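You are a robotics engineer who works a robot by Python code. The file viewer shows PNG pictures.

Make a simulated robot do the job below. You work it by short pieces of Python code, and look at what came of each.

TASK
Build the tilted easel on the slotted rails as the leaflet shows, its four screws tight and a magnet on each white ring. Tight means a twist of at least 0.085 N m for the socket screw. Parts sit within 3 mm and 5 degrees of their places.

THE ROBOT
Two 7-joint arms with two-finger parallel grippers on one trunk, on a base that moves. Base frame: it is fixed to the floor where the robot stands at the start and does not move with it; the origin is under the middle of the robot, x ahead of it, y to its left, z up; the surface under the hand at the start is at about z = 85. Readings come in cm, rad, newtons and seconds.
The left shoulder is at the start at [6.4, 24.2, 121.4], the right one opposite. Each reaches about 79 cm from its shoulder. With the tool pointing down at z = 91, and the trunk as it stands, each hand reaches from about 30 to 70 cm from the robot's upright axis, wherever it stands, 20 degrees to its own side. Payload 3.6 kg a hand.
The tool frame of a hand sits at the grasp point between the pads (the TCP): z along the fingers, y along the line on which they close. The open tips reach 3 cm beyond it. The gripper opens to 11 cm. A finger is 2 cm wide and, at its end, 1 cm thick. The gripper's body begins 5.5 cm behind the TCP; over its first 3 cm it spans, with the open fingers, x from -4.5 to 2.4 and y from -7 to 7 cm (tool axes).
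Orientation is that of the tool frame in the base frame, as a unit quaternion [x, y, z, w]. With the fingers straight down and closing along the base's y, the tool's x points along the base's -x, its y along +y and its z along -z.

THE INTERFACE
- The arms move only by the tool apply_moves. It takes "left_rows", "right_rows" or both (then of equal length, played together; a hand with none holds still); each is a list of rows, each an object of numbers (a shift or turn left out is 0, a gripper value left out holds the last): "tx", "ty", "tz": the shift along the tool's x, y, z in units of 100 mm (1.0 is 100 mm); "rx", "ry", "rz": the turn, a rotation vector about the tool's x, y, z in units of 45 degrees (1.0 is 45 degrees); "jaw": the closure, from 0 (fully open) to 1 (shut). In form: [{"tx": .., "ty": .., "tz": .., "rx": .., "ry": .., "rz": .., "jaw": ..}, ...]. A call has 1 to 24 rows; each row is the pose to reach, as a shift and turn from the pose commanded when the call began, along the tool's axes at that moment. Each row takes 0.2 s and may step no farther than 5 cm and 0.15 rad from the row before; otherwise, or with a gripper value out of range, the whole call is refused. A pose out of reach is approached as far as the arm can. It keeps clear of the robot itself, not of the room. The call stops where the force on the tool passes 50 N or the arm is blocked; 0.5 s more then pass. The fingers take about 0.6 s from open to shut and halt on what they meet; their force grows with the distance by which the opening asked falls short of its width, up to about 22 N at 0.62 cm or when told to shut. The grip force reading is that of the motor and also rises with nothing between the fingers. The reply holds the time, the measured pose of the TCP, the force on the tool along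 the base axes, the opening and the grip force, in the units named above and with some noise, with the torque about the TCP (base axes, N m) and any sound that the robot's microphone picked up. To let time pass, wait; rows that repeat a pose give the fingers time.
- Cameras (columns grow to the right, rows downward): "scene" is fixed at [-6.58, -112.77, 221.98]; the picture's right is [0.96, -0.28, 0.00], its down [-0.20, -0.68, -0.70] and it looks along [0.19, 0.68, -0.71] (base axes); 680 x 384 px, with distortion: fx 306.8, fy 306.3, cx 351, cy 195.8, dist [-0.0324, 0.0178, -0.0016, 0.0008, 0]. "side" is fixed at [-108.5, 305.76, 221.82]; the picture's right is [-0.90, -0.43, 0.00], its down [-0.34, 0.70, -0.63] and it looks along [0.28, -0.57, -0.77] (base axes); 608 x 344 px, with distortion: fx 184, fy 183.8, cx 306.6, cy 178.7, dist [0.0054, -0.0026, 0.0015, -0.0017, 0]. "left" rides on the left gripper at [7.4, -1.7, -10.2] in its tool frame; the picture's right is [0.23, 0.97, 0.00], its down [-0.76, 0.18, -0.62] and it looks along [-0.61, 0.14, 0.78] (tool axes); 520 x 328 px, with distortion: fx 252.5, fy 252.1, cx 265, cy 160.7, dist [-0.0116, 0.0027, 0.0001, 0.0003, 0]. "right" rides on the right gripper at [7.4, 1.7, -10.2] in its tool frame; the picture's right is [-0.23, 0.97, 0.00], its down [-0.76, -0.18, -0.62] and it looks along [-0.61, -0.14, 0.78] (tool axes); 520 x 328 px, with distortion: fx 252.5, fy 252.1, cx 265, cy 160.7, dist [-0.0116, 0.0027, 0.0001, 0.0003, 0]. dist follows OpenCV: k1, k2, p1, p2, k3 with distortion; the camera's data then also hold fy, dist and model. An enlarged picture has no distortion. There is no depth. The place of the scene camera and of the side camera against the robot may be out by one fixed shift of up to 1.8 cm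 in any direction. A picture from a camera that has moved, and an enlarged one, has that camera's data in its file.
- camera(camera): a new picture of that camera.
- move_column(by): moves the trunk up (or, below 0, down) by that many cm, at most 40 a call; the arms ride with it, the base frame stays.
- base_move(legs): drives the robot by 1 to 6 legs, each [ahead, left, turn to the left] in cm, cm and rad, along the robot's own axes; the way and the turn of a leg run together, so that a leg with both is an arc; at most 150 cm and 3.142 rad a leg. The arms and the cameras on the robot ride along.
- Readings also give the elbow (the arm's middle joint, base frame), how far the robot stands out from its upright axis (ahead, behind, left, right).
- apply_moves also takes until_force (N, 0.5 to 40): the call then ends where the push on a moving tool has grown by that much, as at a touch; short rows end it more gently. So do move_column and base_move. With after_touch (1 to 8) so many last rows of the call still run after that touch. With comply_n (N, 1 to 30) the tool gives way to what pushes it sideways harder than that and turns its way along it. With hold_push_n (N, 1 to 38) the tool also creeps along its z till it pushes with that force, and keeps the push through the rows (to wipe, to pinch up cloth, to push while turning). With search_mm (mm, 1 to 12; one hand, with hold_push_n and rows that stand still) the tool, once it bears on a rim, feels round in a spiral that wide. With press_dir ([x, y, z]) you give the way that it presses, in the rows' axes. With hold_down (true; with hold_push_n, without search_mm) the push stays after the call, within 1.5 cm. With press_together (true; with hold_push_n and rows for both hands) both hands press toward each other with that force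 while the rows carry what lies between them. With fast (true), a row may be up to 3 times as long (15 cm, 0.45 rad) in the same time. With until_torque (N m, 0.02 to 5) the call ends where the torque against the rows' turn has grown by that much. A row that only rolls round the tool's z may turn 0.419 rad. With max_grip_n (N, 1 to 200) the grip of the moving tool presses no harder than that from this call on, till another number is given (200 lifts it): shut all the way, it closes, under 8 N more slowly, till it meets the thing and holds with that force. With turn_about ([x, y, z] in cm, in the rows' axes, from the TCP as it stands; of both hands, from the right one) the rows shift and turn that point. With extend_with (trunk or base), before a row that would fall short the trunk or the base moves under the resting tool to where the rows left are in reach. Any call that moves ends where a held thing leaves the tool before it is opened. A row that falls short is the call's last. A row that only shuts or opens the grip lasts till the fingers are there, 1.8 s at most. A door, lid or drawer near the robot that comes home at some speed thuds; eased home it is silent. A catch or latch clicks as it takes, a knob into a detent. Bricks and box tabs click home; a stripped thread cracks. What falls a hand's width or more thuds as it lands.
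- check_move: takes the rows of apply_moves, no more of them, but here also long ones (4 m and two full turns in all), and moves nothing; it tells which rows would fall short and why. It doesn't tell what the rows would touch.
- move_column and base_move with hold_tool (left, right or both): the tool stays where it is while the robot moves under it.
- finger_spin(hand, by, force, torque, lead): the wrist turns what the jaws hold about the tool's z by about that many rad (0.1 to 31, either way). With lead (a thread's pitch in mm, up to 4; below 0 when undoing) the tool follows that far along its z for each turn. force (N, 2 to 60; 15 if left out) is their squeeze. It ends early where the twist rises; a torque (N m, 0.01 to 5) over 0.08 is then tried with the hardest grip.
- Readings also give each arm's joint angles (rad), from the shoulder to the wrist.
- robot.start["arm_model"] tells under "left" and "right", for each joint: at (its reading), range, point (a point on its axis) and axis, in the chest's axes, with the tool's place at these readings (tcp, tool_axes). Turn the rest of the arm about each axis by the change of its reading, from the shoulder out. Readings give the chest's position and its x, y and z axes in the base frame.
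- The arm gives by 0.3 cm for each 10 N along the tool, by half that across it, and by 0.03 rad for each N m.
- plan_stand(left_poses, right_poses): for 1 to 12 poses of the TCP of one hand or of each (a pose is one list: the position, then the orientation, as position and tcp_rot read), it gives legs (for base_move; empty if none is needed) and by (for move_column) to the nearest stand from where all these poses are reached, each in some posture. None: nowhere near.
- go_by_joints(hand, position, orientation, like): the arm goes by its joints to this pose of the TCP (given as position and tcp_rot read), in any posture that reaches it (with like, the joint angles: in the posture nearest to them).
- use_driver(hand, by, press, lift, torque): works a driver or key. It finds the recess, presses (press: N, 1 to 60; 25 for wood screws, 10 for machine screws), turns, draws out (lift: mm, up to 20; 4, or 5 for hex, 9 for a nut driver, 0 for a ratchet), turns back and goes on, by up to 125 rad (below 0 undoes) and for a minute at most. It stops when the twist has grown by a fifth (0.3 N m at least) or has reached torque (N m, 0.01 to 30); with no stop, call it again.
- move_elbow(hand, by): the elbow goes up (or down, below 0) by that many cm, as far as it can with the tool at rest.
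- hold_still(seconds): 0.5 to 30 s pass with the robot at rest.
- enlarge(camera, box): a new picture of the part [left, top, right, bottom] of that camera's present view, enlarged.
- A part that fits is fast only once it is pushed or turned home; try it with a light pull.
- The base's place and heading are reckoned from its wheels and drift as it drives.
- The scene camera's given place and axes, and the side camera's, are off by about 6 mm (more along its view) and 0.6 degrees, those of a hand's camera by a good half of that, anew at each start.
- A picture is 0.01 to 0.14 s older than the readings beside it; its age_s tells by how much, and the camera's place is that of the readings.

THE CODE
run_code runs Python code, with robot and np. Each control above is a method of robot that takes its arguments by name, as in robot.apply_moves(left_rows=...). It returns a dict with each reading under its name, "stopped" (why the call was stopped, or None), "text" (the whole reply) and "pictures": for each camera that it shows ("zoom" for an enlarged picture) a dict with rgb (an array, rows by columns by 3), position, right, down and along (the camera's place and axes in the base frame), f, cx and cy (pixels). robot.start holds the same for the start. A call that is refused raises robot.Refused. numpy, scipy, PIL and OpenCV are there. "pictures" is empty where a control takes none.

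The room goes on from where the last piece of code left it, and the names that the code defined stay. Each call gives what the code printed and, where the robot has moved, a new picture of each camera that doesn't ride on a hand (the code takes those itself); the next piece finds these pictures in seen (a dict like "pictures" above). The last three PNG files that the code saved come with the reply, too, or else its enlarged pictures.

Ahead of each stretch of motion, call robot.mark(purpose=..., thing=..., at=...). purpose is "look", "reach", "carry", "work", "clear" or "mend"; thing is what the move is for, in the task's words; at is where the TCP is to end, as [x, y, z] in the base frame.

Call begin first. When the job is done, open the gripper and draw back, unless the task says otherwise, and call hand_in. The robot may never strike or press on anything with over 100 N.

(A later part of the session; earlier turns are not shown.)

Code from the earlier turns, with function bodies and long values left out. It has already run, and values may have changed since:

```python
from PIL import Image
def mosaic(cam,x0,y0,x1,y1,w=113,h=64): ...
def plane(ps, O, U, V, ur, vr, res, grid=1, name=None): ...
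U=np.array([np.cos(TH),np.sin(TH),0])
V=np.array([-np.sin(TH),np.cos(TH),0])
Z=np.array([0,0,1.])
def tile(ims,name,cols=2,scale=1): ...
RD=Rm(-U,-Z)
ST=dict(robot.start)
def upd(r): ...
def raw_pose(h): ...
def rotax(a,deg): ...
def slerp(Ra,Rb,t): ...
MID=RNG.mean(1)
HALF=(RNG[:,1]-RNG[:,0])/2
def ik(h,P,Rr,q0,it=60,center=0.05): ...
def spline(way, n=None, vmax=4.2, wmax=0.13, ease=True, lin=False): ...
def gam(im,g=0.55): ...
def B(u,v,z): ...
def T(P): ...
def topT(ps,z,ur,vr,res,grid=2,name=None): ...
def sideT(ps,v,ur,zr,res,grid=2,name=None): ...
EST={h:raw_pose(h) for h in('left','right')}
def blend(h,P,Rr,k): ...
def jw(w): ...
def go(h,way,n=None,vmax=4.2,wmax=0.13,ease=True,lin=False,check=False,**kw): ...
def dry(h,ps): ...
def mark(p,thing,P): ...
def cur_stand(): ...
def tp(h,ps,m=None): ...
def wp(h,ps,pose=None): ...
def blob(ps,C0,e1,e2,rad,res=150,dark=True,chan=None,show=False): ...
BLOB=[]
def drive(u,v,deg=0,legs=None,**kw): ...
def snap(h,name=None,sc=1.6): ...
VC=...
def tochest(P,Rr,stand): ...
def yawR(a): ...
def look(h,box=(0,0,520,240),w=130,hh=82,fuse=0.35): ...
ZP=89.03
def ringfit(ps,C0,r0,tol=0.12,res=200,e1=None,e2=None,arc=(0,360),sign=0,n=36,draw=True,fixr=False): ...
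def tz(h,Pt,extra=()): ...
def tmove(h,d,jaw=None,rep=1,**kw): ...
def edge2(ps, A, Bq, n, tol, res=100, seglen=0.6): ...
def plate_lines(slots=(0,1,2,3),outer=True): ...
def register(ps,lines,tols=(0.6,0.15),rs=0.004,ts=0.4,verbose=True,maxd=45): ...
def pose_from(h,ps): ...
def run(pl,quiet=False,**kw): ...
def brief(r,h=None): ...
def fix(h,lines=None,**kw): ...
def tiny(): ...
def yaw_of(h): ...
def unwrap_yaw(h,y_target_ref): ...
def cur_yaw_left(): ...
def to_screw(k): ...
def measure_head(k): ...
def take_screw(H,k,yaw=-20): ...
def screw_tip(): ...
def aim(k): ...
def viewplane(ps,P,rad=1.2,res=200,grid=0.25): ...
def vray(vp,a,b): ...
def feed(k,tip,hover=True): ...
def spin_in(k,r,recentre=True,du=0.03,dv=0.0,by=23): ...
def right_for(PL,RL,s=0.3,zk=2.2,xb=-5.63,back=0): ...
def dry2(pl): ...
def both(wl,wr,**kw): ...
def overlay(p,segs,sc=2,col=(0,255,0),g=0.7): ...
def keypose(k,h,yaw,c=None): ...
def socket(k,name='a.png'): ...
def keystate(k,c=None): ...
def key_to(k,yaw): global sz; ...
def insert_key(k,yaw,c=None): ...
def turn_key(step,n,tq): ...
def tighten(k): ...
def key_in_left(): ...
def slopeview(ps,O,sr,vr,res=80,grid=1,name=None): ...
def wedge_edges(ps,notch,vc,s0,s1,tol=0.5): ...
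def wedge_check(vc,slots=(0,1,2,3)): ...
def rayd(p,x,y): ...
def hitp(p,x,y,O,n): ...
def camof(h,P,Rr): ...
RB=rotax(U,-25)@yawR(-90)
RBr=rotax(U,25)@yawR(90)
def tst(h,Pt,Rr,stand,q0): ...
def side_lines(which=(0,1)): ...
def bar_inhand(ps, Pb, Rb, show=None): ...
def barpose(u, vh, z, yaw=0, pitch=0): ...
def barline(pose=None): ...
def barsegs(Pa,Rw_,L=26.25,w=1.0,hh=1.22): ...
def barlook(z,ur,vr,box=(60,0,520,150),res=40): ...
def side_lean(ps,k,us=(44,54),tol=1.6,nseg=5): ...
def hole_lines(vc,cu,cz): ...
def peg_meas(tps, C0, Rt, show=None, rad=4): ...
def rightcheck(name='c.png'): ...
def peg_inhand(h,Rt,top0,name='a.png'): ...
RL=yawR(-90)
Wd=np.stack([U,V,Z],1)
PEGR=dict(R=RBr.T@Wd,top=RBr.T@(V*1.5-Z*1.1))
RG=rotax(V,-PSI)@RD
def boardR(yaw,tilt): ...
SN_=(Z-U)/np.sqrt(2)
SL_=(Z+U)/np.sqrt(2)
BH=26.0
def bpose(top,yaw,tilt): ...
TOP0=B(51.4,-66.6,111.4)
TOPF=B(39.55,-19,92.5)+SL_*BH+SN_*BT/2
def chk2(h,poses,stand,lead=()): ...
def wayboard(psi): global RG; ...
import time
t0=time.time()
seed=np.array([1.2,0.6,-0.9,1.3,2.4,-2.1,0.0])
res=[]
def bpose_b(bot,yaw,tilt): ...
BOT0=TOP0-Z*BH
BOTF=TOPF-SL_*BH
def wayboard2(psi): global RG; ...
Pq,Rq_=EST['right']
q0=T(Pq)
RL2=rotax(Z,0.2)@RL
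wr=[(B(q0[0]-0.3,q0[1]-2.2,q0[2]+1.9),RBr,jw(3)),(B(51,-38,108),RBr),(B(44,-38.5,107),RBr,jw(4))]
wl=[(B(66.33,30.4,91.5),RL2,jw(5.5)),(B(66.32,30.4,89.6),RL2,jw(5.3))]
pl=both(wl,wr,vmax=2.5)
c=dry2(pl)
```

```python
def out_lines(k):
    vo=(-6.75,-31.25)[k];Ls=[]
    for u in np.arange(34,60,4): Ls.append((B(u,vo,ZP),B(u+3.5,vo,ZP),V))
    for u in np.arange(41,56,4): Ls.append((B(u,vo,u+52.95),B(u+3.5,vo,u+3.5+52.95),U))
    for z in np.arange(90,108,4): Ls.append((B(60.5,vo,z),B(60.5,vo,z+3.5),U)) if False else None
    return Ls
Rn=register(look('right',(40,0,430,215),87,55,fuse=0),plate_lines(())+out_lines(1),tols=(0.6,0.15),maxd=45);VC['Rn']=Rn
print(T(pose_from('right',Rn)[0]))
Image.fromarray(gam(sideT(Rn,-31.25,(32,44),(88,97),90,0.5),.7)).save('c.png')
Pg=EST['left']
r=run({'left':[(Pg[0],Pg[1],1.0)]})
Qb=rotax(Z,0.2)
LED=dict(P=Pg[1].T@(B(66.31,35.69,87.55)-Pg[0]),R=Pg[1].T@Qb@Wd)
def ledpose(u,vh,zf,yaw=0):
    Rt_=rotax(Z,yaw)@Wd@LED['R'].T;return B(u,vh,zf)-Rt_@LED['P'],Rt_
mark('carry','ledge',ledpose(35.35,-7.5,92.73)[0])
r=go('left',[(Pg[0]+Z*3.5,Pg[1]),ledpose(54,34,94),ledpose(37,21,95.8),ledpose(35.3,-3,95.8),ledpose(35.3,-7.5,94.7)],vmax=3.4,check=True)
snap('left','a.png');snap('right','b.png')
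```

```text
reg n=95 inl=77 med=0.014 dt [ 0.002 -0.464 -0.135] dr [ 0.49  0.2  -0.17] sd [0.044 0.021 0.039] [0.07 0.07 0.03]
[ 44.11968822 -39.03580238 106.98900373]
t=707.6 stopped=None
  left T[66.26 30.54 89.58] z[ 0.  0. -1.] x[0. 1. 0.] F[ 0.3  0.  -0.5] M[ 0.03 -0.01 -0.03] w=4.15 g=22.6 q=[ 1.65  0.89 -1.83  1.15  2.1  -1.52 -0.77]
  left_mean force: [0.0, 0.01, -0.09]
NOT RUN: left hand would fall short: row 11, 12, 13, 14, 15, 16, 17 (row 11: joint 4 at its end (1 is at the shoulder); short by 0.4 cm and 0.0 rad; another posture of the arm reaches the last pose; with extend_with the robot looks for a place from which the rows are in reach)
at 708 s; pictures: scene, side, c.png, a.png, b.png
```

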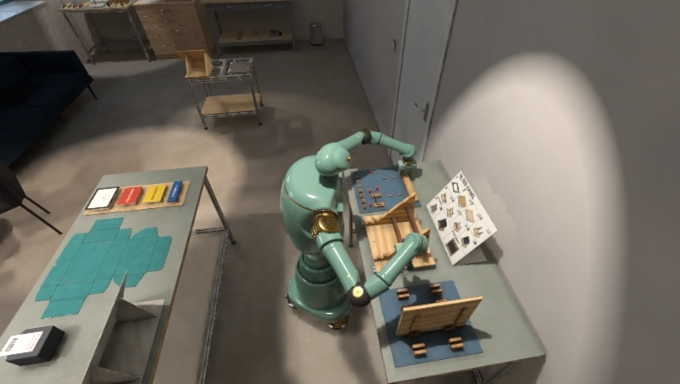

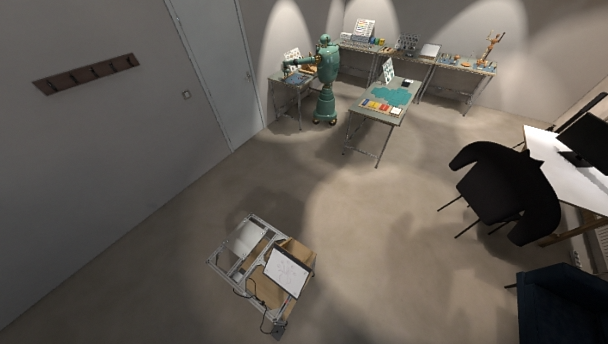

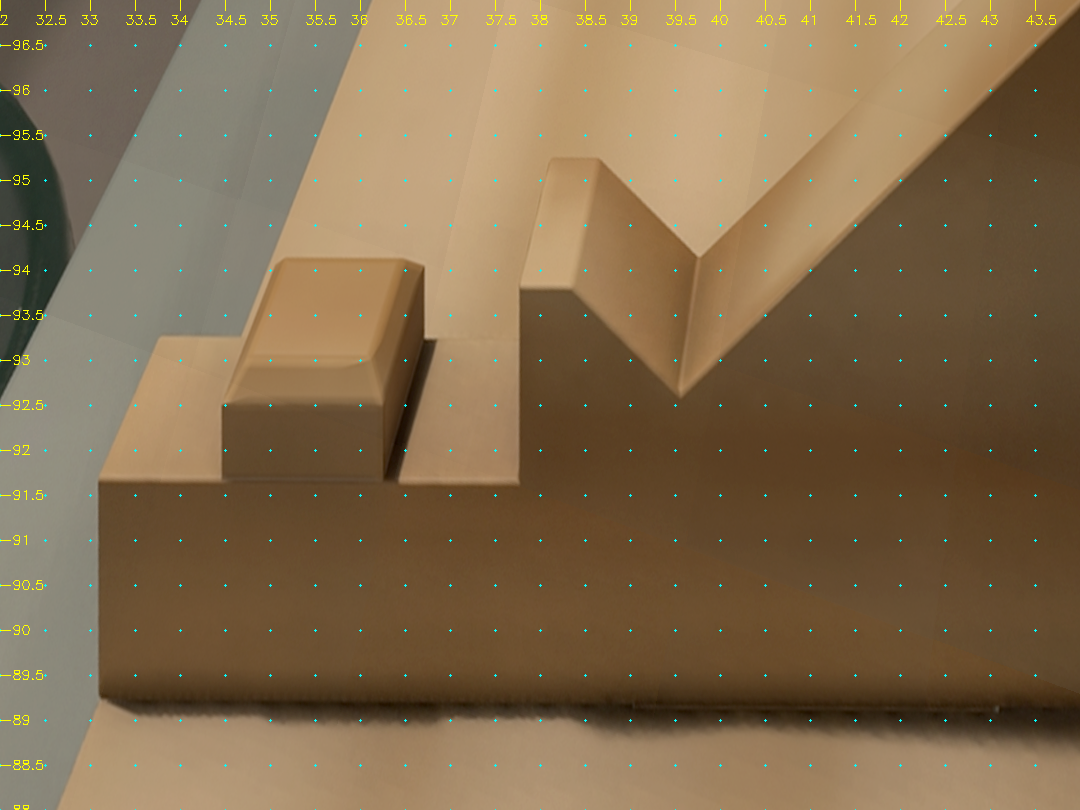

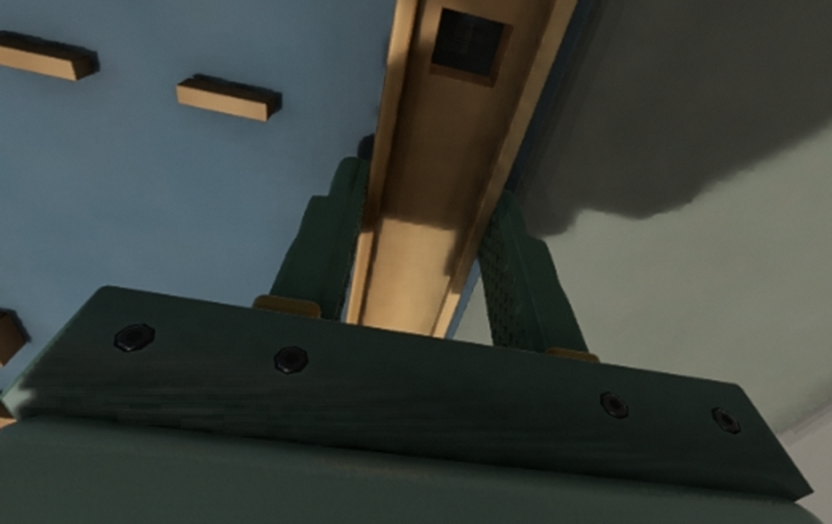

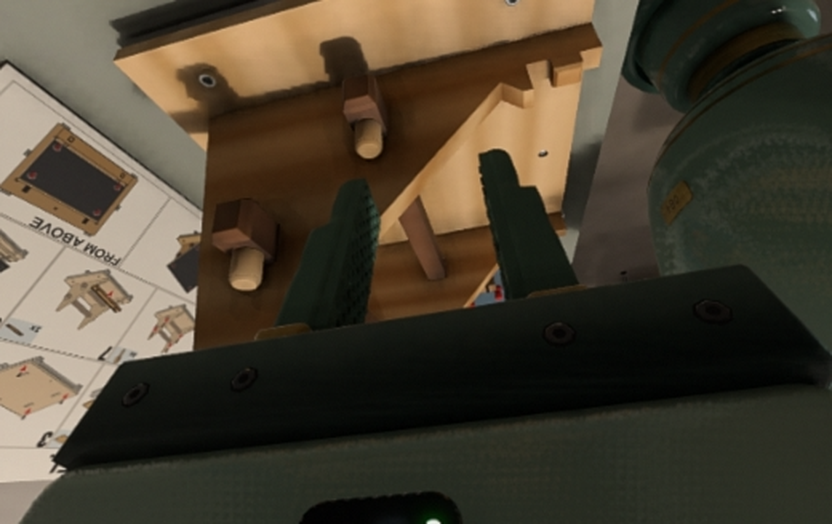

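```python
EST['right']=pose_from('right',Rn)
r=go('left',[(Pg[0]+Z*3.5,Pg[1]),ledpose(55,34,95),ledpose(41.5,22,98.3,-4),ledpose(38.3,7,97.3,-4),ledpose(35.4,-5.5,95.6),ledpose(35.3,-7.5,94.7)],vmax=3.4,check=True)
if r:
    Lq=look('left',(60,0,460,215),87,55,fuse=0.3);VC['Lg']=Lq
    Image.fromarray(gam(topT(Lq,92.8,(31,41),(-22,-4),60,1),.7)).save('a.png');print(T(EST['left'][0]),T(Lq[0]['position']))
    Rq=wp('right',mosaic('right',290,0,420,90,87,55))
    Image.fromarray(gam(topT(Rq,94.7,(31,41),(-38,-26),70,1),.7)).save('b.png')
    snap('left','c.png')
```

```text
t=712.4 stopped=None
  left T[ 35.47 -12.76  96.67] z[-0.002  0.007 -1.   ] x[0.    1.    0.007] F[-0.1 -0.5 -0.4] M[ 0.04 -0.04  0.02] w=4.15 g=22.2 q=[ 1.89  0.04 -1.83  2.03  2.07 -1.51  0.93]
[ 35.41551841 -12.79013828  96.70991952] [ 33.67932167  -5.54900522 106.6065946 ]
at 712 s; pictures: scene, side, a.png, b.png, c.png
```

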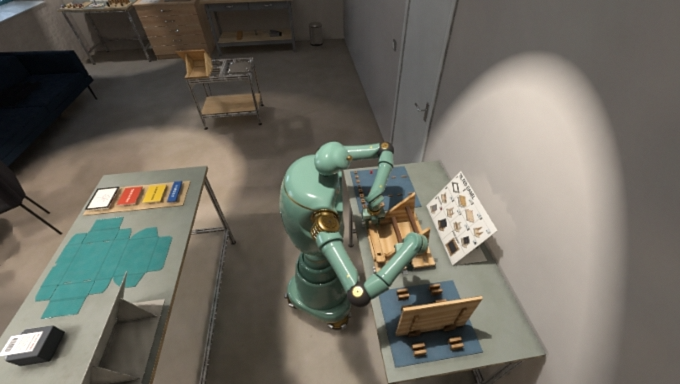

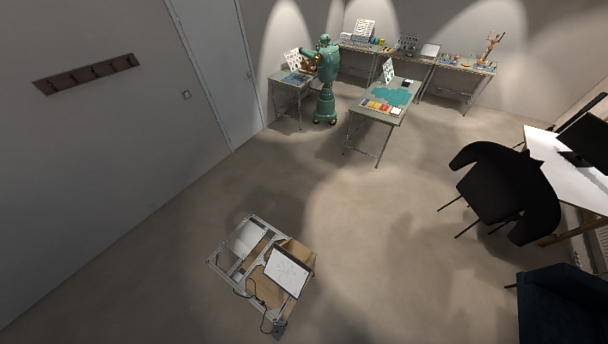

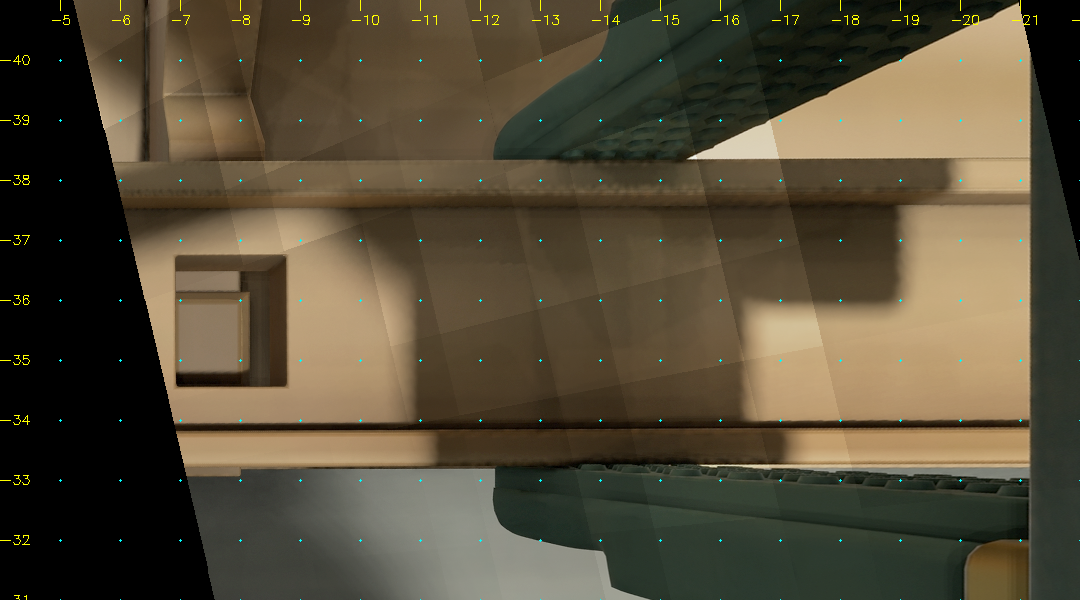

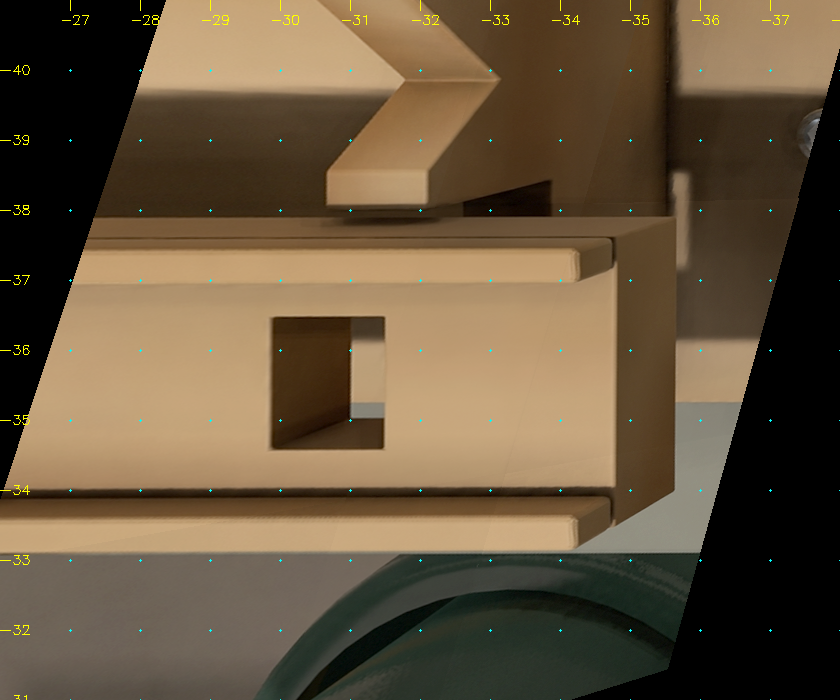

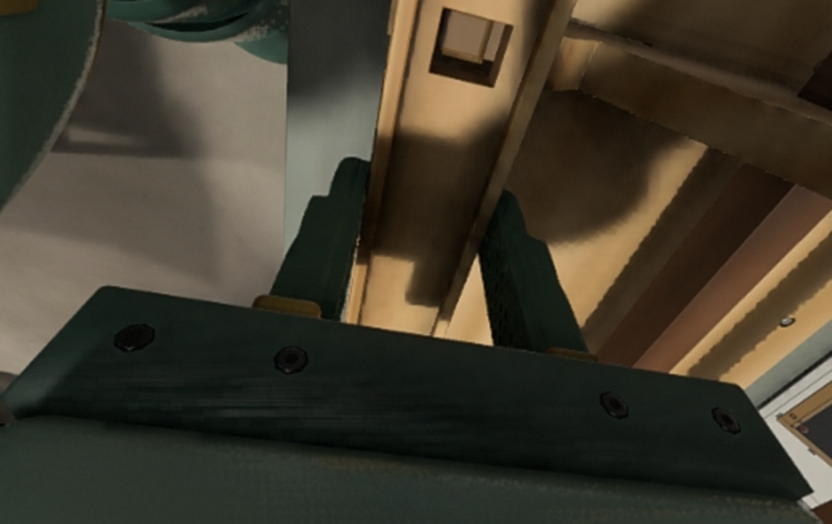

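```python
Ph=T(EST['left'][0]+EST['left'][1]@LED['P']);print(Ph)
r=go('left',[ledpose(Ph[0]-0.09,Ph[1]+0.07,94.3),ledpose(Ph[0]-0.09,Ph[1]+0.07,92.55)],vmax=0.3,lin=True,ease=False,until_force=7)
print(T(EST['left'][0]+EST['left'][1]@LED['P']))
Lq=look('left',(220,0,400,100),87,55,fuse=0.2)
Image.fromarray(gam(topT(Lq,92.75,(32,40),(-12,-5),80,0.5),.7)).save('a.png')
Rq=wp('right',mosaic('right',290,0,420,90,87,55))
Image.fromarray(gam(topT(Rq,92.75,(31,41),(-38,-26),70,1),.7)).save('b.png')
```

```text
[35.41719397 -7.54557335 94.68009104]
t=714.8 stopped=stopped in row 8 (left hand): the force on the tool changed by as much as was asked; the commanded pose now lies on the row's line, as far along as the tool got
  left T[ 35.32 -12.7   94.88] z[ 0.004 -0.004 -1.   ] x[ 0.002  1.    -0.004] F[-1.4 -0.7 -0.3] M[ 0.1   0.03 -0.01] w=4.15 g=21.8 q=[ 1.85  0.04 -1.86  2.03  2.   -1.48  0.93]
  stopped in row 8 (left hand): the force on the tool changed by as much as was asked; the commanded pose now lies on the row's line, as far along as the tool got
[35.33497464 -7.47782299 92.80265863]
at 715 s; pictures: scene, side, a.png, b.png
```

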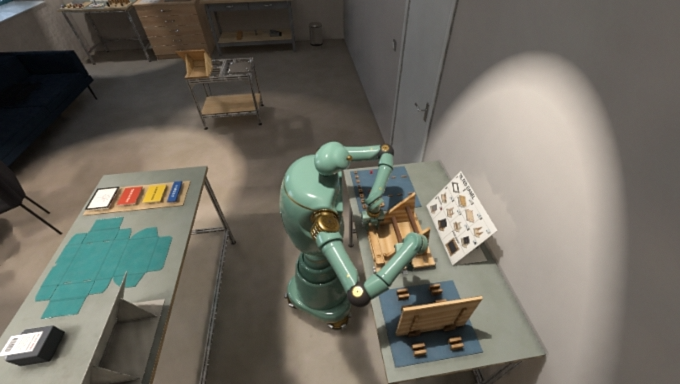

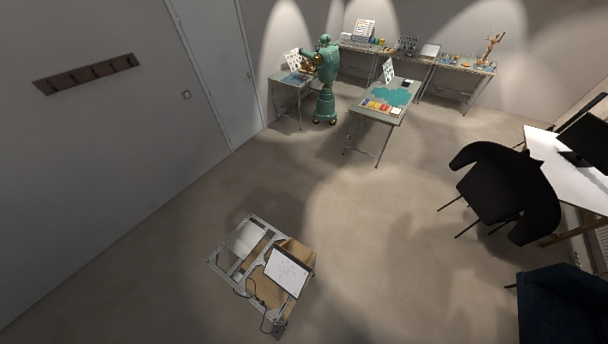

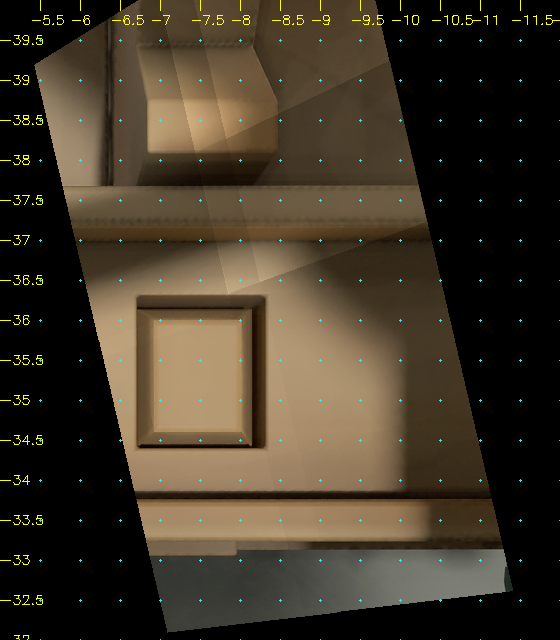

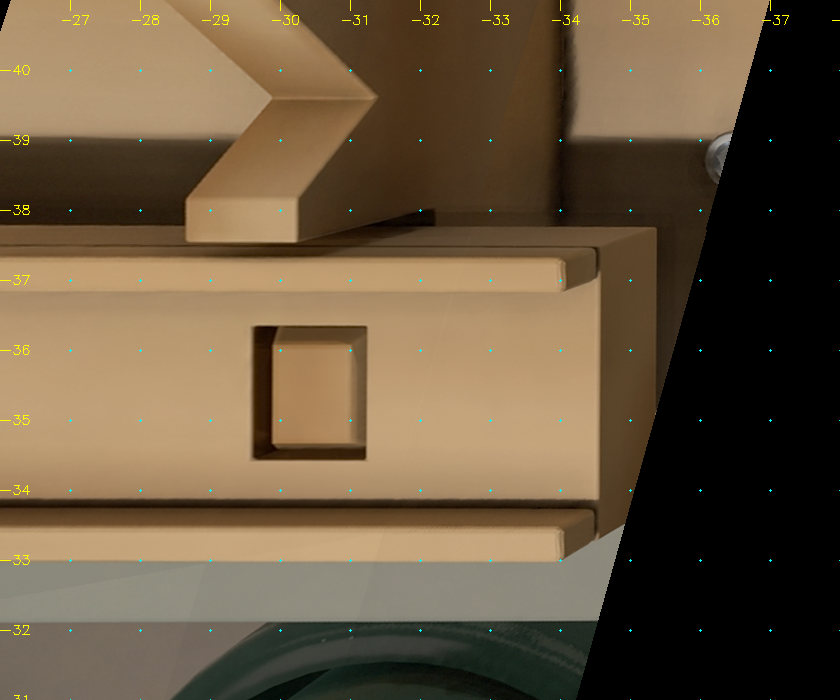

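```python
Pq,Rq_=EST['left']
mark('clear','ledge',Pq+Z*17)
r=run({'left':[(Pq,Rq_,jw(5.6))]},quiet=True)
c0=ST['chest position'][2]
r=upd(robot.move_column(by=15-cur_stand()[3]));dz=ST['chest position'][2]-c0;brief(r);print(dz,r['stopped'])
for h in EST: EST[h]=(EST[h][0]+Z*dz,EST[h][1]);blend(h,*raw_pose(h),0.7)
if T(EST['left'][0])[2]>105:
    mark('reach','board',bpose(TOP0,0,0)[0])
    r=drive(8,-22,0)
```

```text
t=718.0 stopped=None
  left T[ 35.31 -12.61 111.74] z[ 0.003 -0.005 -1.   ] x[ 0.002  1.    -0.005] F[0.1 0.2 0. ] M[-0.01 -0.01 -0.05] w=5.56 g=0.0 q=[ 1.84  0.03 -1.98  1.92  2.04 -1.32  0.73]
  right T[ 44.21 -38.62 124.03] z[-0.007  0.419 -0.908] x[ 0.001 -0.908 -0.419] F[-0.9  0.1  0.3] M[-0.01 -0.01  0.02] w=3.98 g=0.1 q=[ 1.28  1.11 -1.    1.82  2.52 -2.   -0.29]
17.170000000000016 None
t=719.7 stopped=None
  left T[ 38.31 -25.62 111.74] z[ 0.003 -0.003 -1.   ] x[-0.099  0.995 -0.003] F[ 0.1 -0.8  0.9] M[-0.02  0.04  0.02] w=5.56 g=0.2 q=[ 1.85  0.03 -1.97  1.92  2.04 -1.32  0.73]
  right T[ 49.54 -50.54 124.11] z[-0.046  0.415 -0.909] x[ 0.094 -0.904 -0.417] F[0.5 0.6 0. ] M[-0.03 -0.   -0.02] w=3.98 g=0.1 q=[ 1.28  1.11 -1.    1.82  2.52 -2.   -0.29]
stand [  7.57 -22.31  -0.17  15.15]
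at 720 s; pictures: scene, side
```

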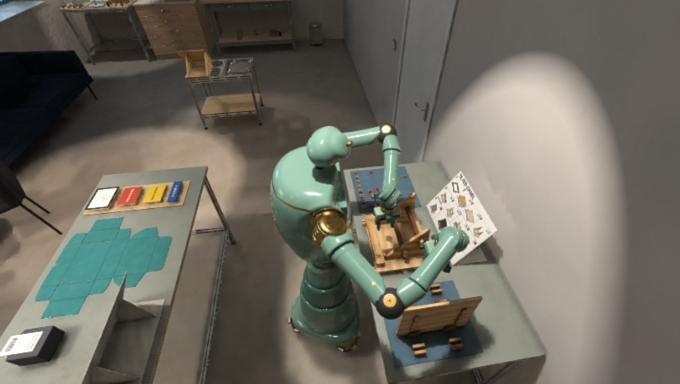

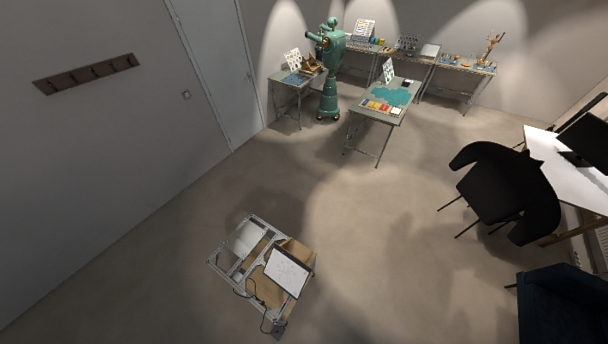

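```python
Rr1=look('right',(0,0,520,215),fuse=0.4)
Rn=register(Rr1,plate_lines(())+out_lines(1),tols=(0.9,0.3,0.12),maxd=70)
Pn,Rn_=pose_from('right',Rn);print('right',T(EST['right'][0]),T(Pn))
segs=[[a,b] for a,b,n in out_lines(1)+out_lines(0)+plate_lines(())]
pr=snap('right');Image.fromarray(overlay(wp('right',[pr],(Pn,Rn_))[0],segs,2)).save('a.png')
pl_=snap('left');Image.fromarray(overlay(wp('left',[pl_])[0],segs,2)).save('b.png')
```

```text
reg n=100 inl=79 med=0.010 dt [ 0.441  1.248 -1.019] dr [-0.03 -0.04  0.16] sd [0.071 0.051 0.054] [0.08 0.08 0.03]
right [ 49.4072596  -50.65401053 124.17553332] [ 49.82144043 -49.40765032 123.15125249]
at 720 s; pictures: a.png, b.png
```

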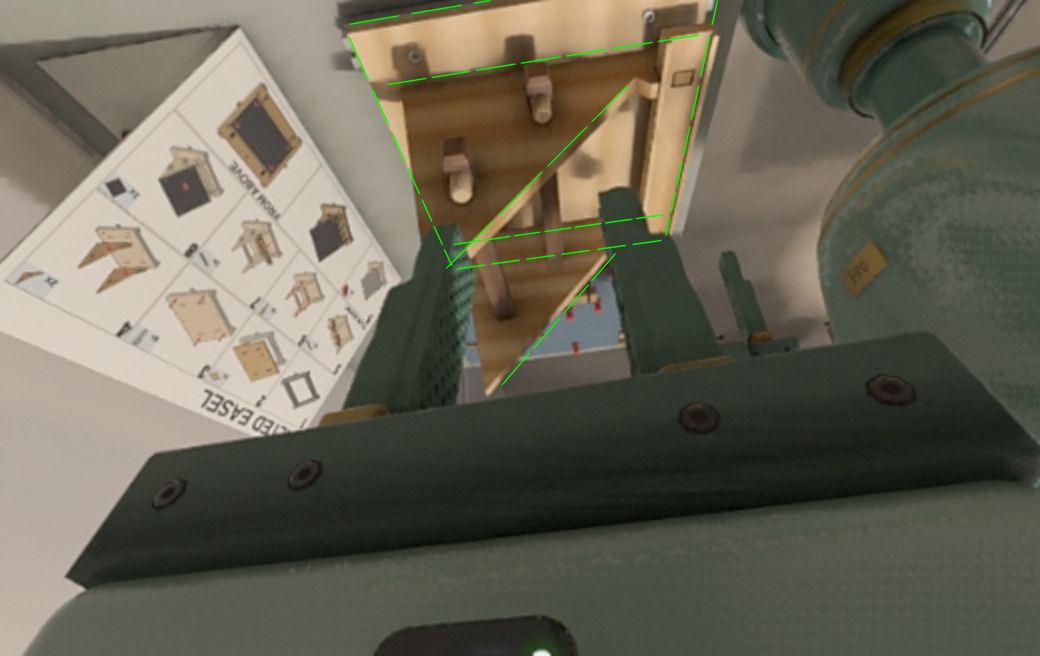

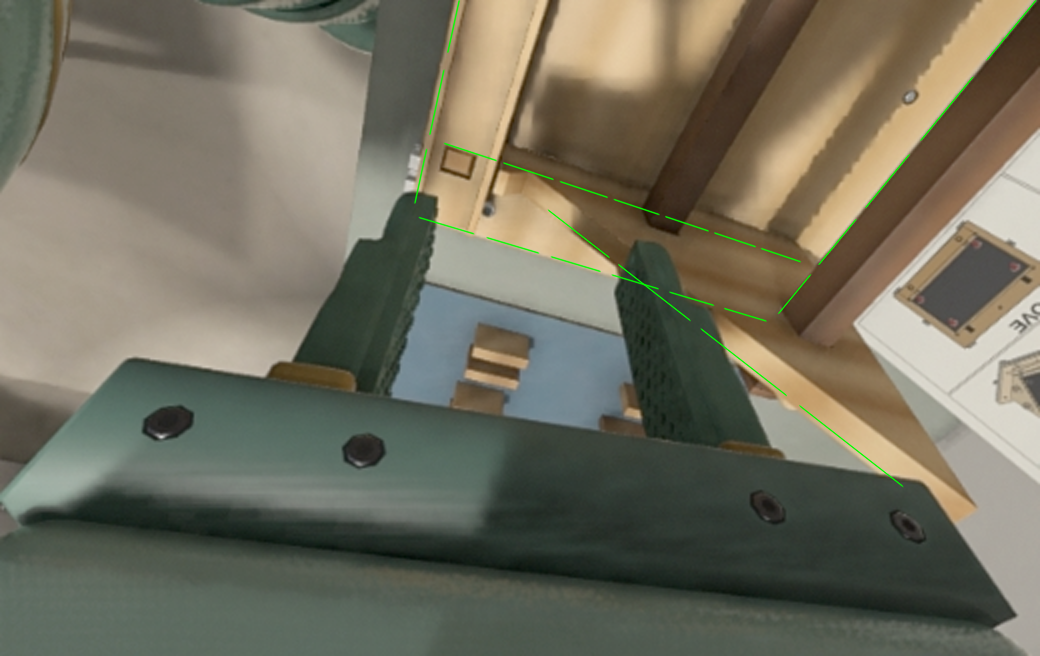

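```python
Lr1=look('left',(100,0,520,215),fuse=0.4)
BLOB.clear()
for nm,ps_ in(('R',Rr1),('L',Lr1)):
    for uv in[(38,-34.5),(58,-34.5)]:
        if nm=='L' and uv[0]>50: continue
        c,d=blob(ps_,B(*uv,89.63),U,V,0.9,dark=False);print(nm,uv,T(c).round(2),round(d,2))
ims=[gam(topT(p_,92.78,(32,40),(-36,-27),60,1),.7) for p_ in(Rr1,Lr1)]
tile(ims,'a.png')
ims=[gam(topT(Rr1,89.63,(u-1.5,u+1.5),(-36,-33),130,0.5),.7) for u in(38,58)]+[gam(topT(Lr1,89.63,(36.5,39.5),(-36,-33),130,0.5),.7)]
tile(ims,'b.png',3)
```

```text
R (38, -34.5) [ 38.2  -34.67  89.63] 1.69
R (58, -34.5) [ 58.04 -34.51  89.63] 0.87
L (38, -34.5) [ 38.01 -34.5   89.63] 2.01
at 720 s; pictures: a.png, b.png
```

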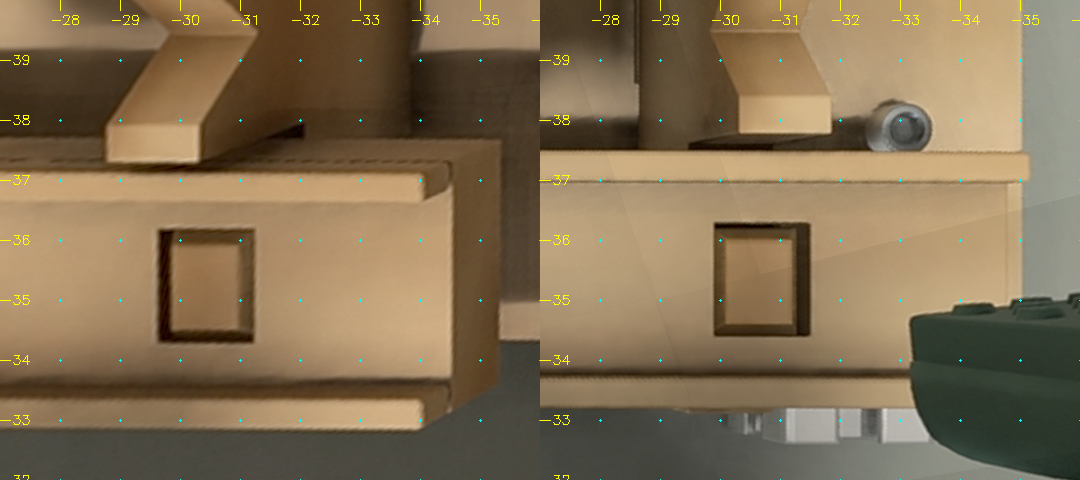

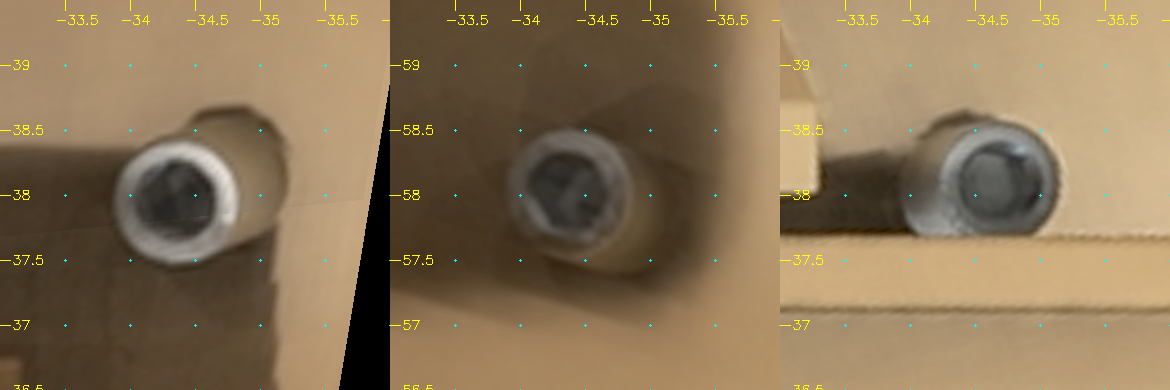

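```python
wb=wayboard2(30);PG=wb[0][0]
mark('reach','board',PG)
wl=[(B(43,-10,111),slerp(EST['left'][1],RB,.4)),(B(46,10,108),RB,jw(6))]
wr=[(B(48,-61,121),slerp(EST['right'][1],RG,.7)),(PG-RG[:,2]*6.5,RG,jw(3.6))]
pl=both(wl,wr);c=dry2(pl);print(c)
if 'every row' in c:
    r=run(pl)
    Rb_=look('right',(100,0,420,215),87,55,fuse=0.35);VC['Rb']=Rb_
    Image.fromarray(gam(topT(Rb_,111.4,(44,70),(-71,-62),44,1),.7)).save('b.png')
    snap('right','a.png');snap('left','c.png');print(T(EST['right'][0]),T(Rb_[0]['position']))
```

```text
every row is in reach
t=723.1 stopped=None
  left T[ 45.96   9.86 108.2 ] z[-0.007 -0.425 -0.905] x[ 0.     0.905 -0.425] F[-0.3 -0.  -0.6] M[ 0.02 -0.01 -0.01] w=5.95 g=0.1 q=[ 1.59  1.29 -1.92  1.9   2.18 -1.17 -0.81]
  right T[ 47.97 -66.54 115.68] z[ 0.5   -0.001 -0.866] x[-0.866 -0.001 -0.5  ] F[-0.1  0.2  0.7] M[-0.    0.01  0.  ] w=3.68 g=0.1 q=[ 0.93  1.64 -1.09  2.12  1.5  -1.1   0.91]
[ 47.83896642 -66.58865326 115.6484096 ] [ 36.53180749 -64.88684159 120.91003498]
at 723 s; pictures: scene, side, b.png, a.png, c.png
```

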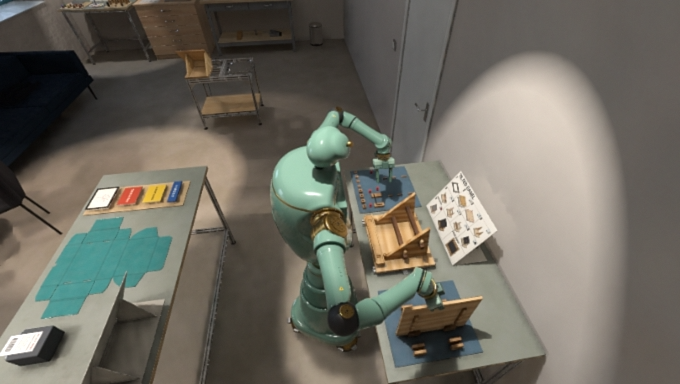

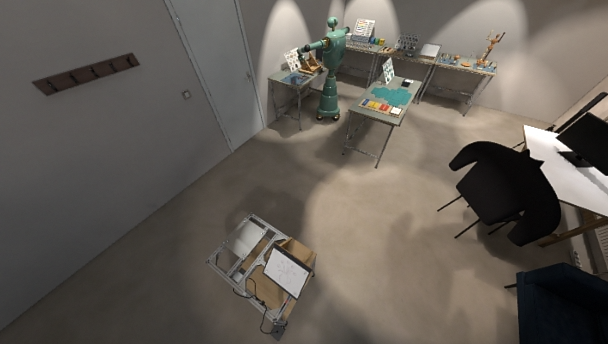

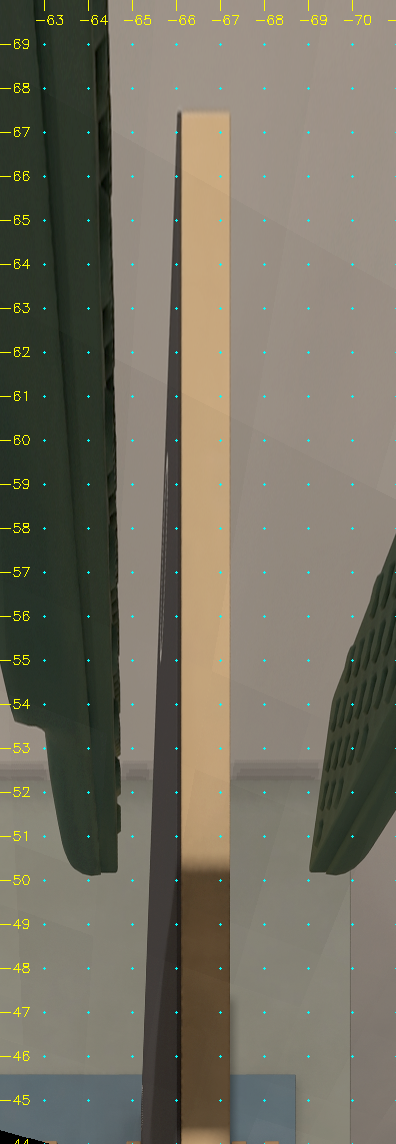

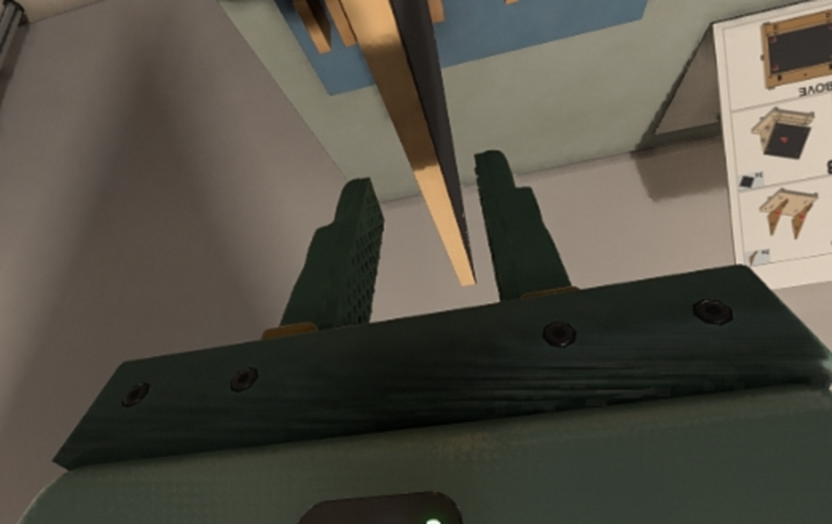

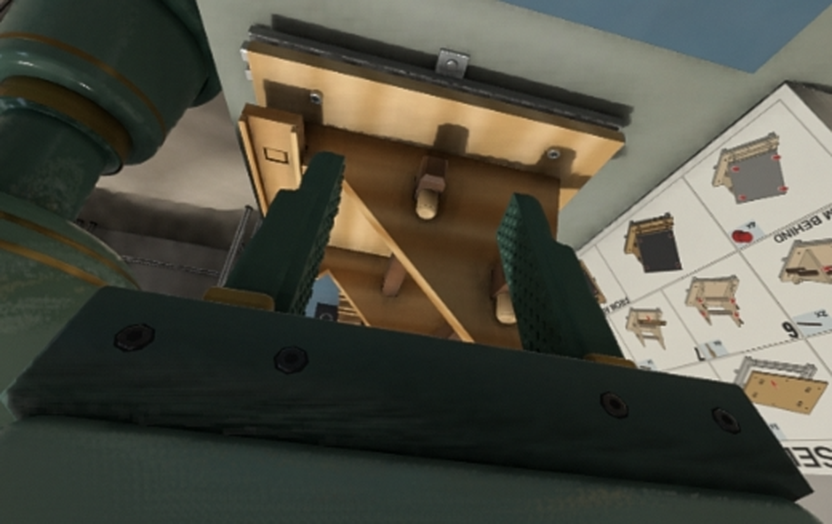

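```python
a=gam(sideT(VC['Rq'],-66.02,(56,72),(84,100),50,1),.55)
sc=robot.camera(camera='scene')['pictures']['scene']
S4=mosaic('scene',385,275,495,345,113,64)
Image.fromarray(a).save('a.png')
Image.fromarray(gam(sideT(Rb_,-66.02,(48,72),(84,114),30,2),.55)).save('b.png')
```

```text
at 723 s; pictures: a.png, b.png
```

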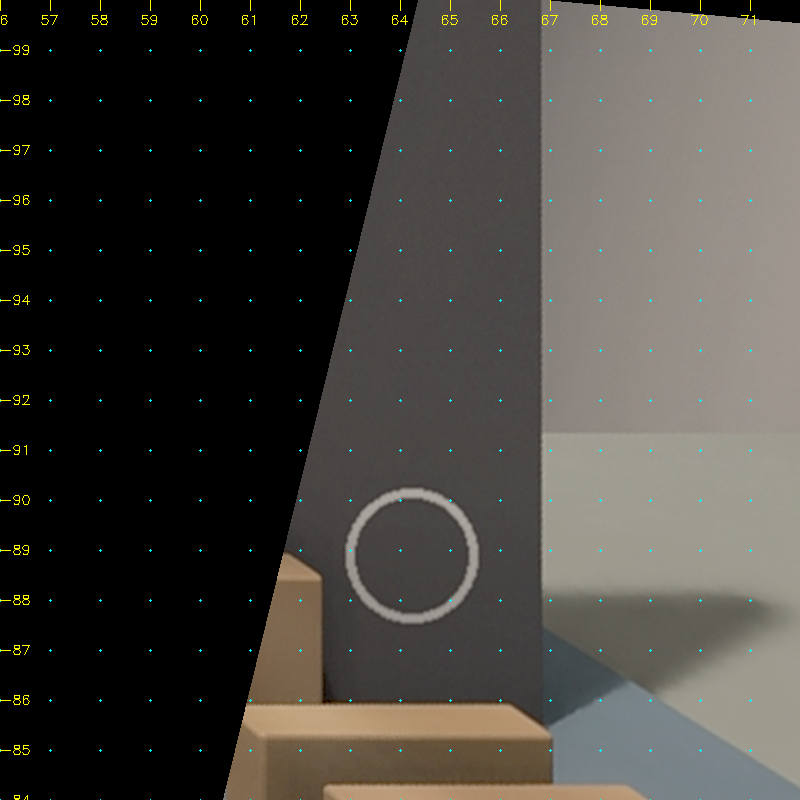

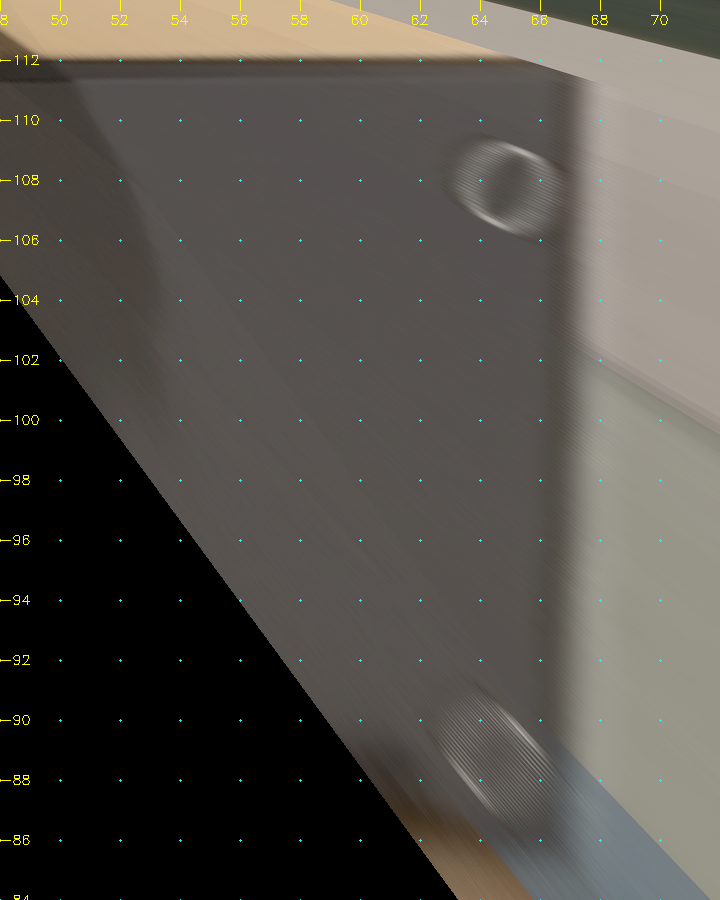

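```python
TOP0=B(51.33,-66.62,111.55);BOT0=TOP0-Z*BH
wb=wayboard2(30);PG=wb[0][0]
r=go('right',[(PG,RG,jw(2.8))],vmax=1.8,until_force=8)
if r['stopped'] is None:
    Pg=EST['right']
    r=run({'right':[(Pg[0],Pg[1],1.0)]})
    Rb2=look('right',(180,0,380,215),87,55,fuse=0.35)
    Image.fromarray(gam(topT(Rb2,111.55,(44,70),(-69,-64),44,1),.7)).save('b.png')
    print(T(EST['right'][0]),T(Rb2[0]['position']))
    S4=mosaic('scene',385,275,495,345,113,64)
    Image.fromarray(gam(sideT(S4,-67.2,(32,70),(98,120),30,2),.8)).save('a.png')
```

```text
t=725.9 stopped=None
  right T[ 50.69 -66.38 110.31] z[ 0.496  0.    -0.868] x[-0.868 -0.001 -0.496] F[ 0.3 -0.4 -0.1] M[ 0.01 -0.03  0.  ] w=2.78 g=0.0 q=[ 0.87  1.5  -1.13  1.99  1.37 -1.03  0.91]
t=726.5 stopped=None
  right T[ 50.77 -66.34 110.33] z[ 0.505 -0.001 -0.863] x[-0.863 -0.003 -0.505] F[ 1.2 -0.8  0.8] M[-0.01  0.1   0.07] w=1.17 g=22.1 q=[ 0.86  1.5  -1.13  1.99  1.35 -1.01  0.92]
  right_mean force: [0.53, 0.12, 0.17]
[ 50.74561261 -66.49487036 110.30377396] [ 39.43284593 -64.8103785  115.55891475]
at 727 s; pictures: scene, side, b.png, a.png
```

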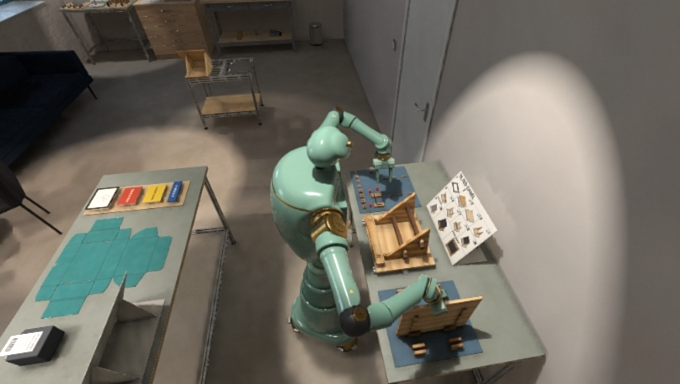

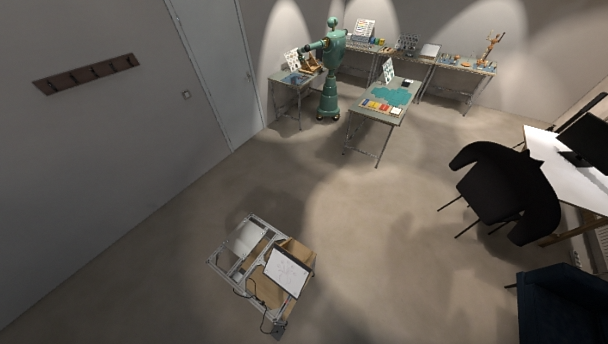

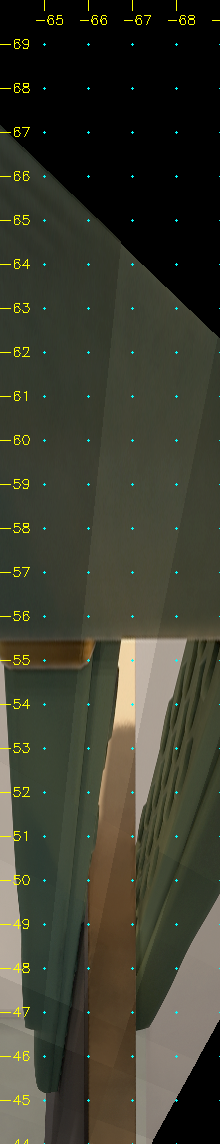

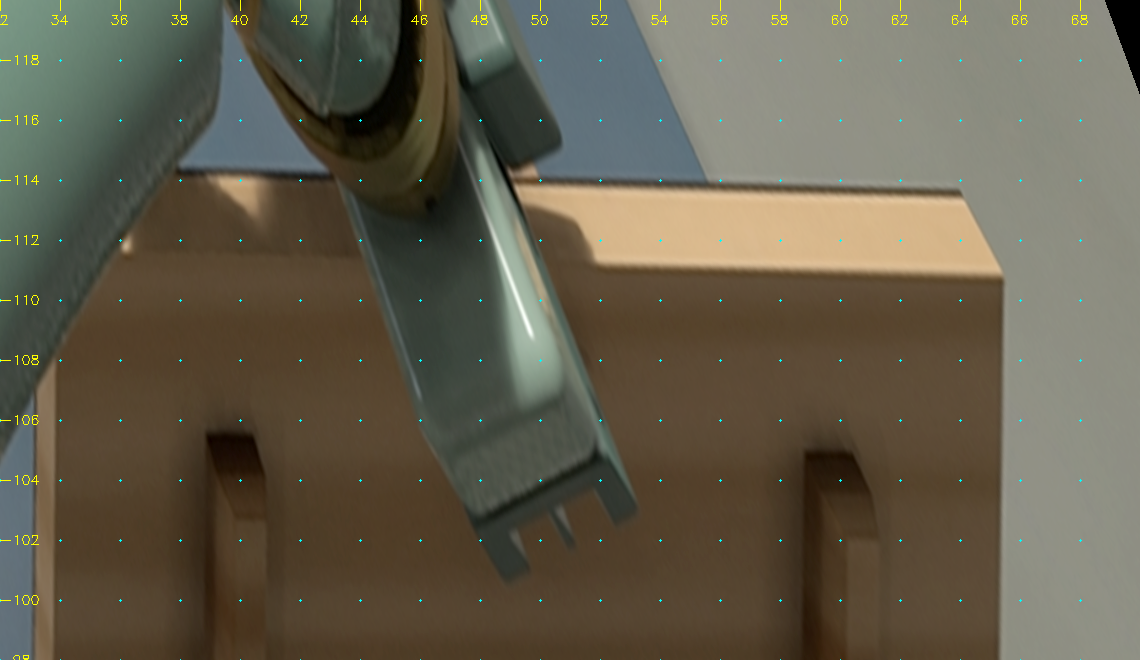

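```python
Pg=EST['right'];TOPg=B(51.33,T(Pg[0])[1],111.55)
BD=dict(P=Pg[1].T@(TOPg-Z*BH-Pg[0]),R=Pg[1].T@Wd)   # bottom middle; rack axes
def bp(bot,yaw,tilt):
    Rt_=boardR(yaw,tilt)@Wd@BD['R'].T;return bot-Rt_@BD['P'],Rt_
def bstate(pose=None):
    P,Rr=pose or EST['right'];return P+Rr@BD['P'],Rr@BD['R']
def bpoints():
    pts=[]
    for a in np.linspace(-15.5,15.5,63):
        for s in np.linspace(0,26,27):
            for y in(-0.6,0.6): pts.append((a,y,s))
    for a in(-10.2,-9.1,9.1,10.2):
        for s in np.linspace(6,20,15): pts.append((a,-1.8,s))
    return np.array(pts)
BP=bpoints()
def clearance(pose):
    P,Rr=bstate(pose);X=T(P+BP@Rr.T);u,v,z=X.T;out={}
    def box(lo,hi): return np.linalg.norm(np.maximum(np.maximum(np.array(lo)-X,X-np.array(hi)),0),axis=1).min()
    for k,vc in enumerate((-7.5,-30.5)):
        dv=np.maximum(np.abs(v-vc)-0.75,0);dn=np.maximum(np.maximum((z-u-52.95)/np.sqrt(2),u-60.5),np.maximum(39.5-u,0))
        out['side%d'%(k+1)]=np.hypot(dv,dn).min()
        out['lip%d'%(k+1)]=box((37.7,vc-.75,89),(38.4,vc+.75,93.8))
    out['ledge']=box((33.2,-34.5,91),(37.5,-3.5,93.4));out['plate']=box((33,-37,85),(63,-1,89.7))
    out['pegs']=min(box((47,-34.4,92),(49,-31,96.5)),box((54,-34.4,99),(56,-31,104)));out['rack']=box((40,-76,85),(63,-48,88.7))
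    return out
B0=TOPg-Z*BH
wayC=[bp(B0+Z*4.5,0,0),bp(B(49,-63,93),22,0),bp(B(43,-54,95.7),70,5),bp(B(38.8,-42,97),90,14),bp(B(38.4,-25,97),90,25),bp(B(38.9,-19,95.6),90,37)]
psC=spline([Pg]+wayC,vmax=3.0,wmax=0.1)
for p_ in psC[::2]+psC[-1:]:
    c=clearance(p_);k=min(c,key=c.get);print(T(bstate(p_)[0]).round(1),k,round(c[k],2))
print(dry('right',psC))
mark('carry','board',bp(BOTF,90,45)[0])
r=go('right',[wayC[0]],vmax=1.5)
Rb3=look('right',(180,0,380,215),87,55,fuse=0.2)
tile([gam(plane(tp('right',x),BD['P']+BD['R'][:,2]*BH,BD['R'][:,1],BD['R'][:,0],(2.5,-2.5),(5,-8),60,1),.7) for x in(Rb2,Rb3)],'b.png')
```

```text
Traceback (most recent call last):
  File "code166", line 31, in <module>
    c=clearance(p_);k=min(c,key=c.get);print(T(bstate(p_)[0]).round(1),k,round(c[k],2))
  File "code166", line 18, in clearance
    P,Rr=bstate(pose);X=T(P+BP@Rr.T);u,v,z=X.T;out={}
         ~~~~~~^^^^^^
  File "code166", line 7, in bstate
    P,Rr=pose or EST['right'];return P+Rr@BD['P'],Rr@BD['R']
    ^^^^
ValueError: too many values to unpack (expected 2)
at 727 s; pictures: none, as the robot has not moved
```

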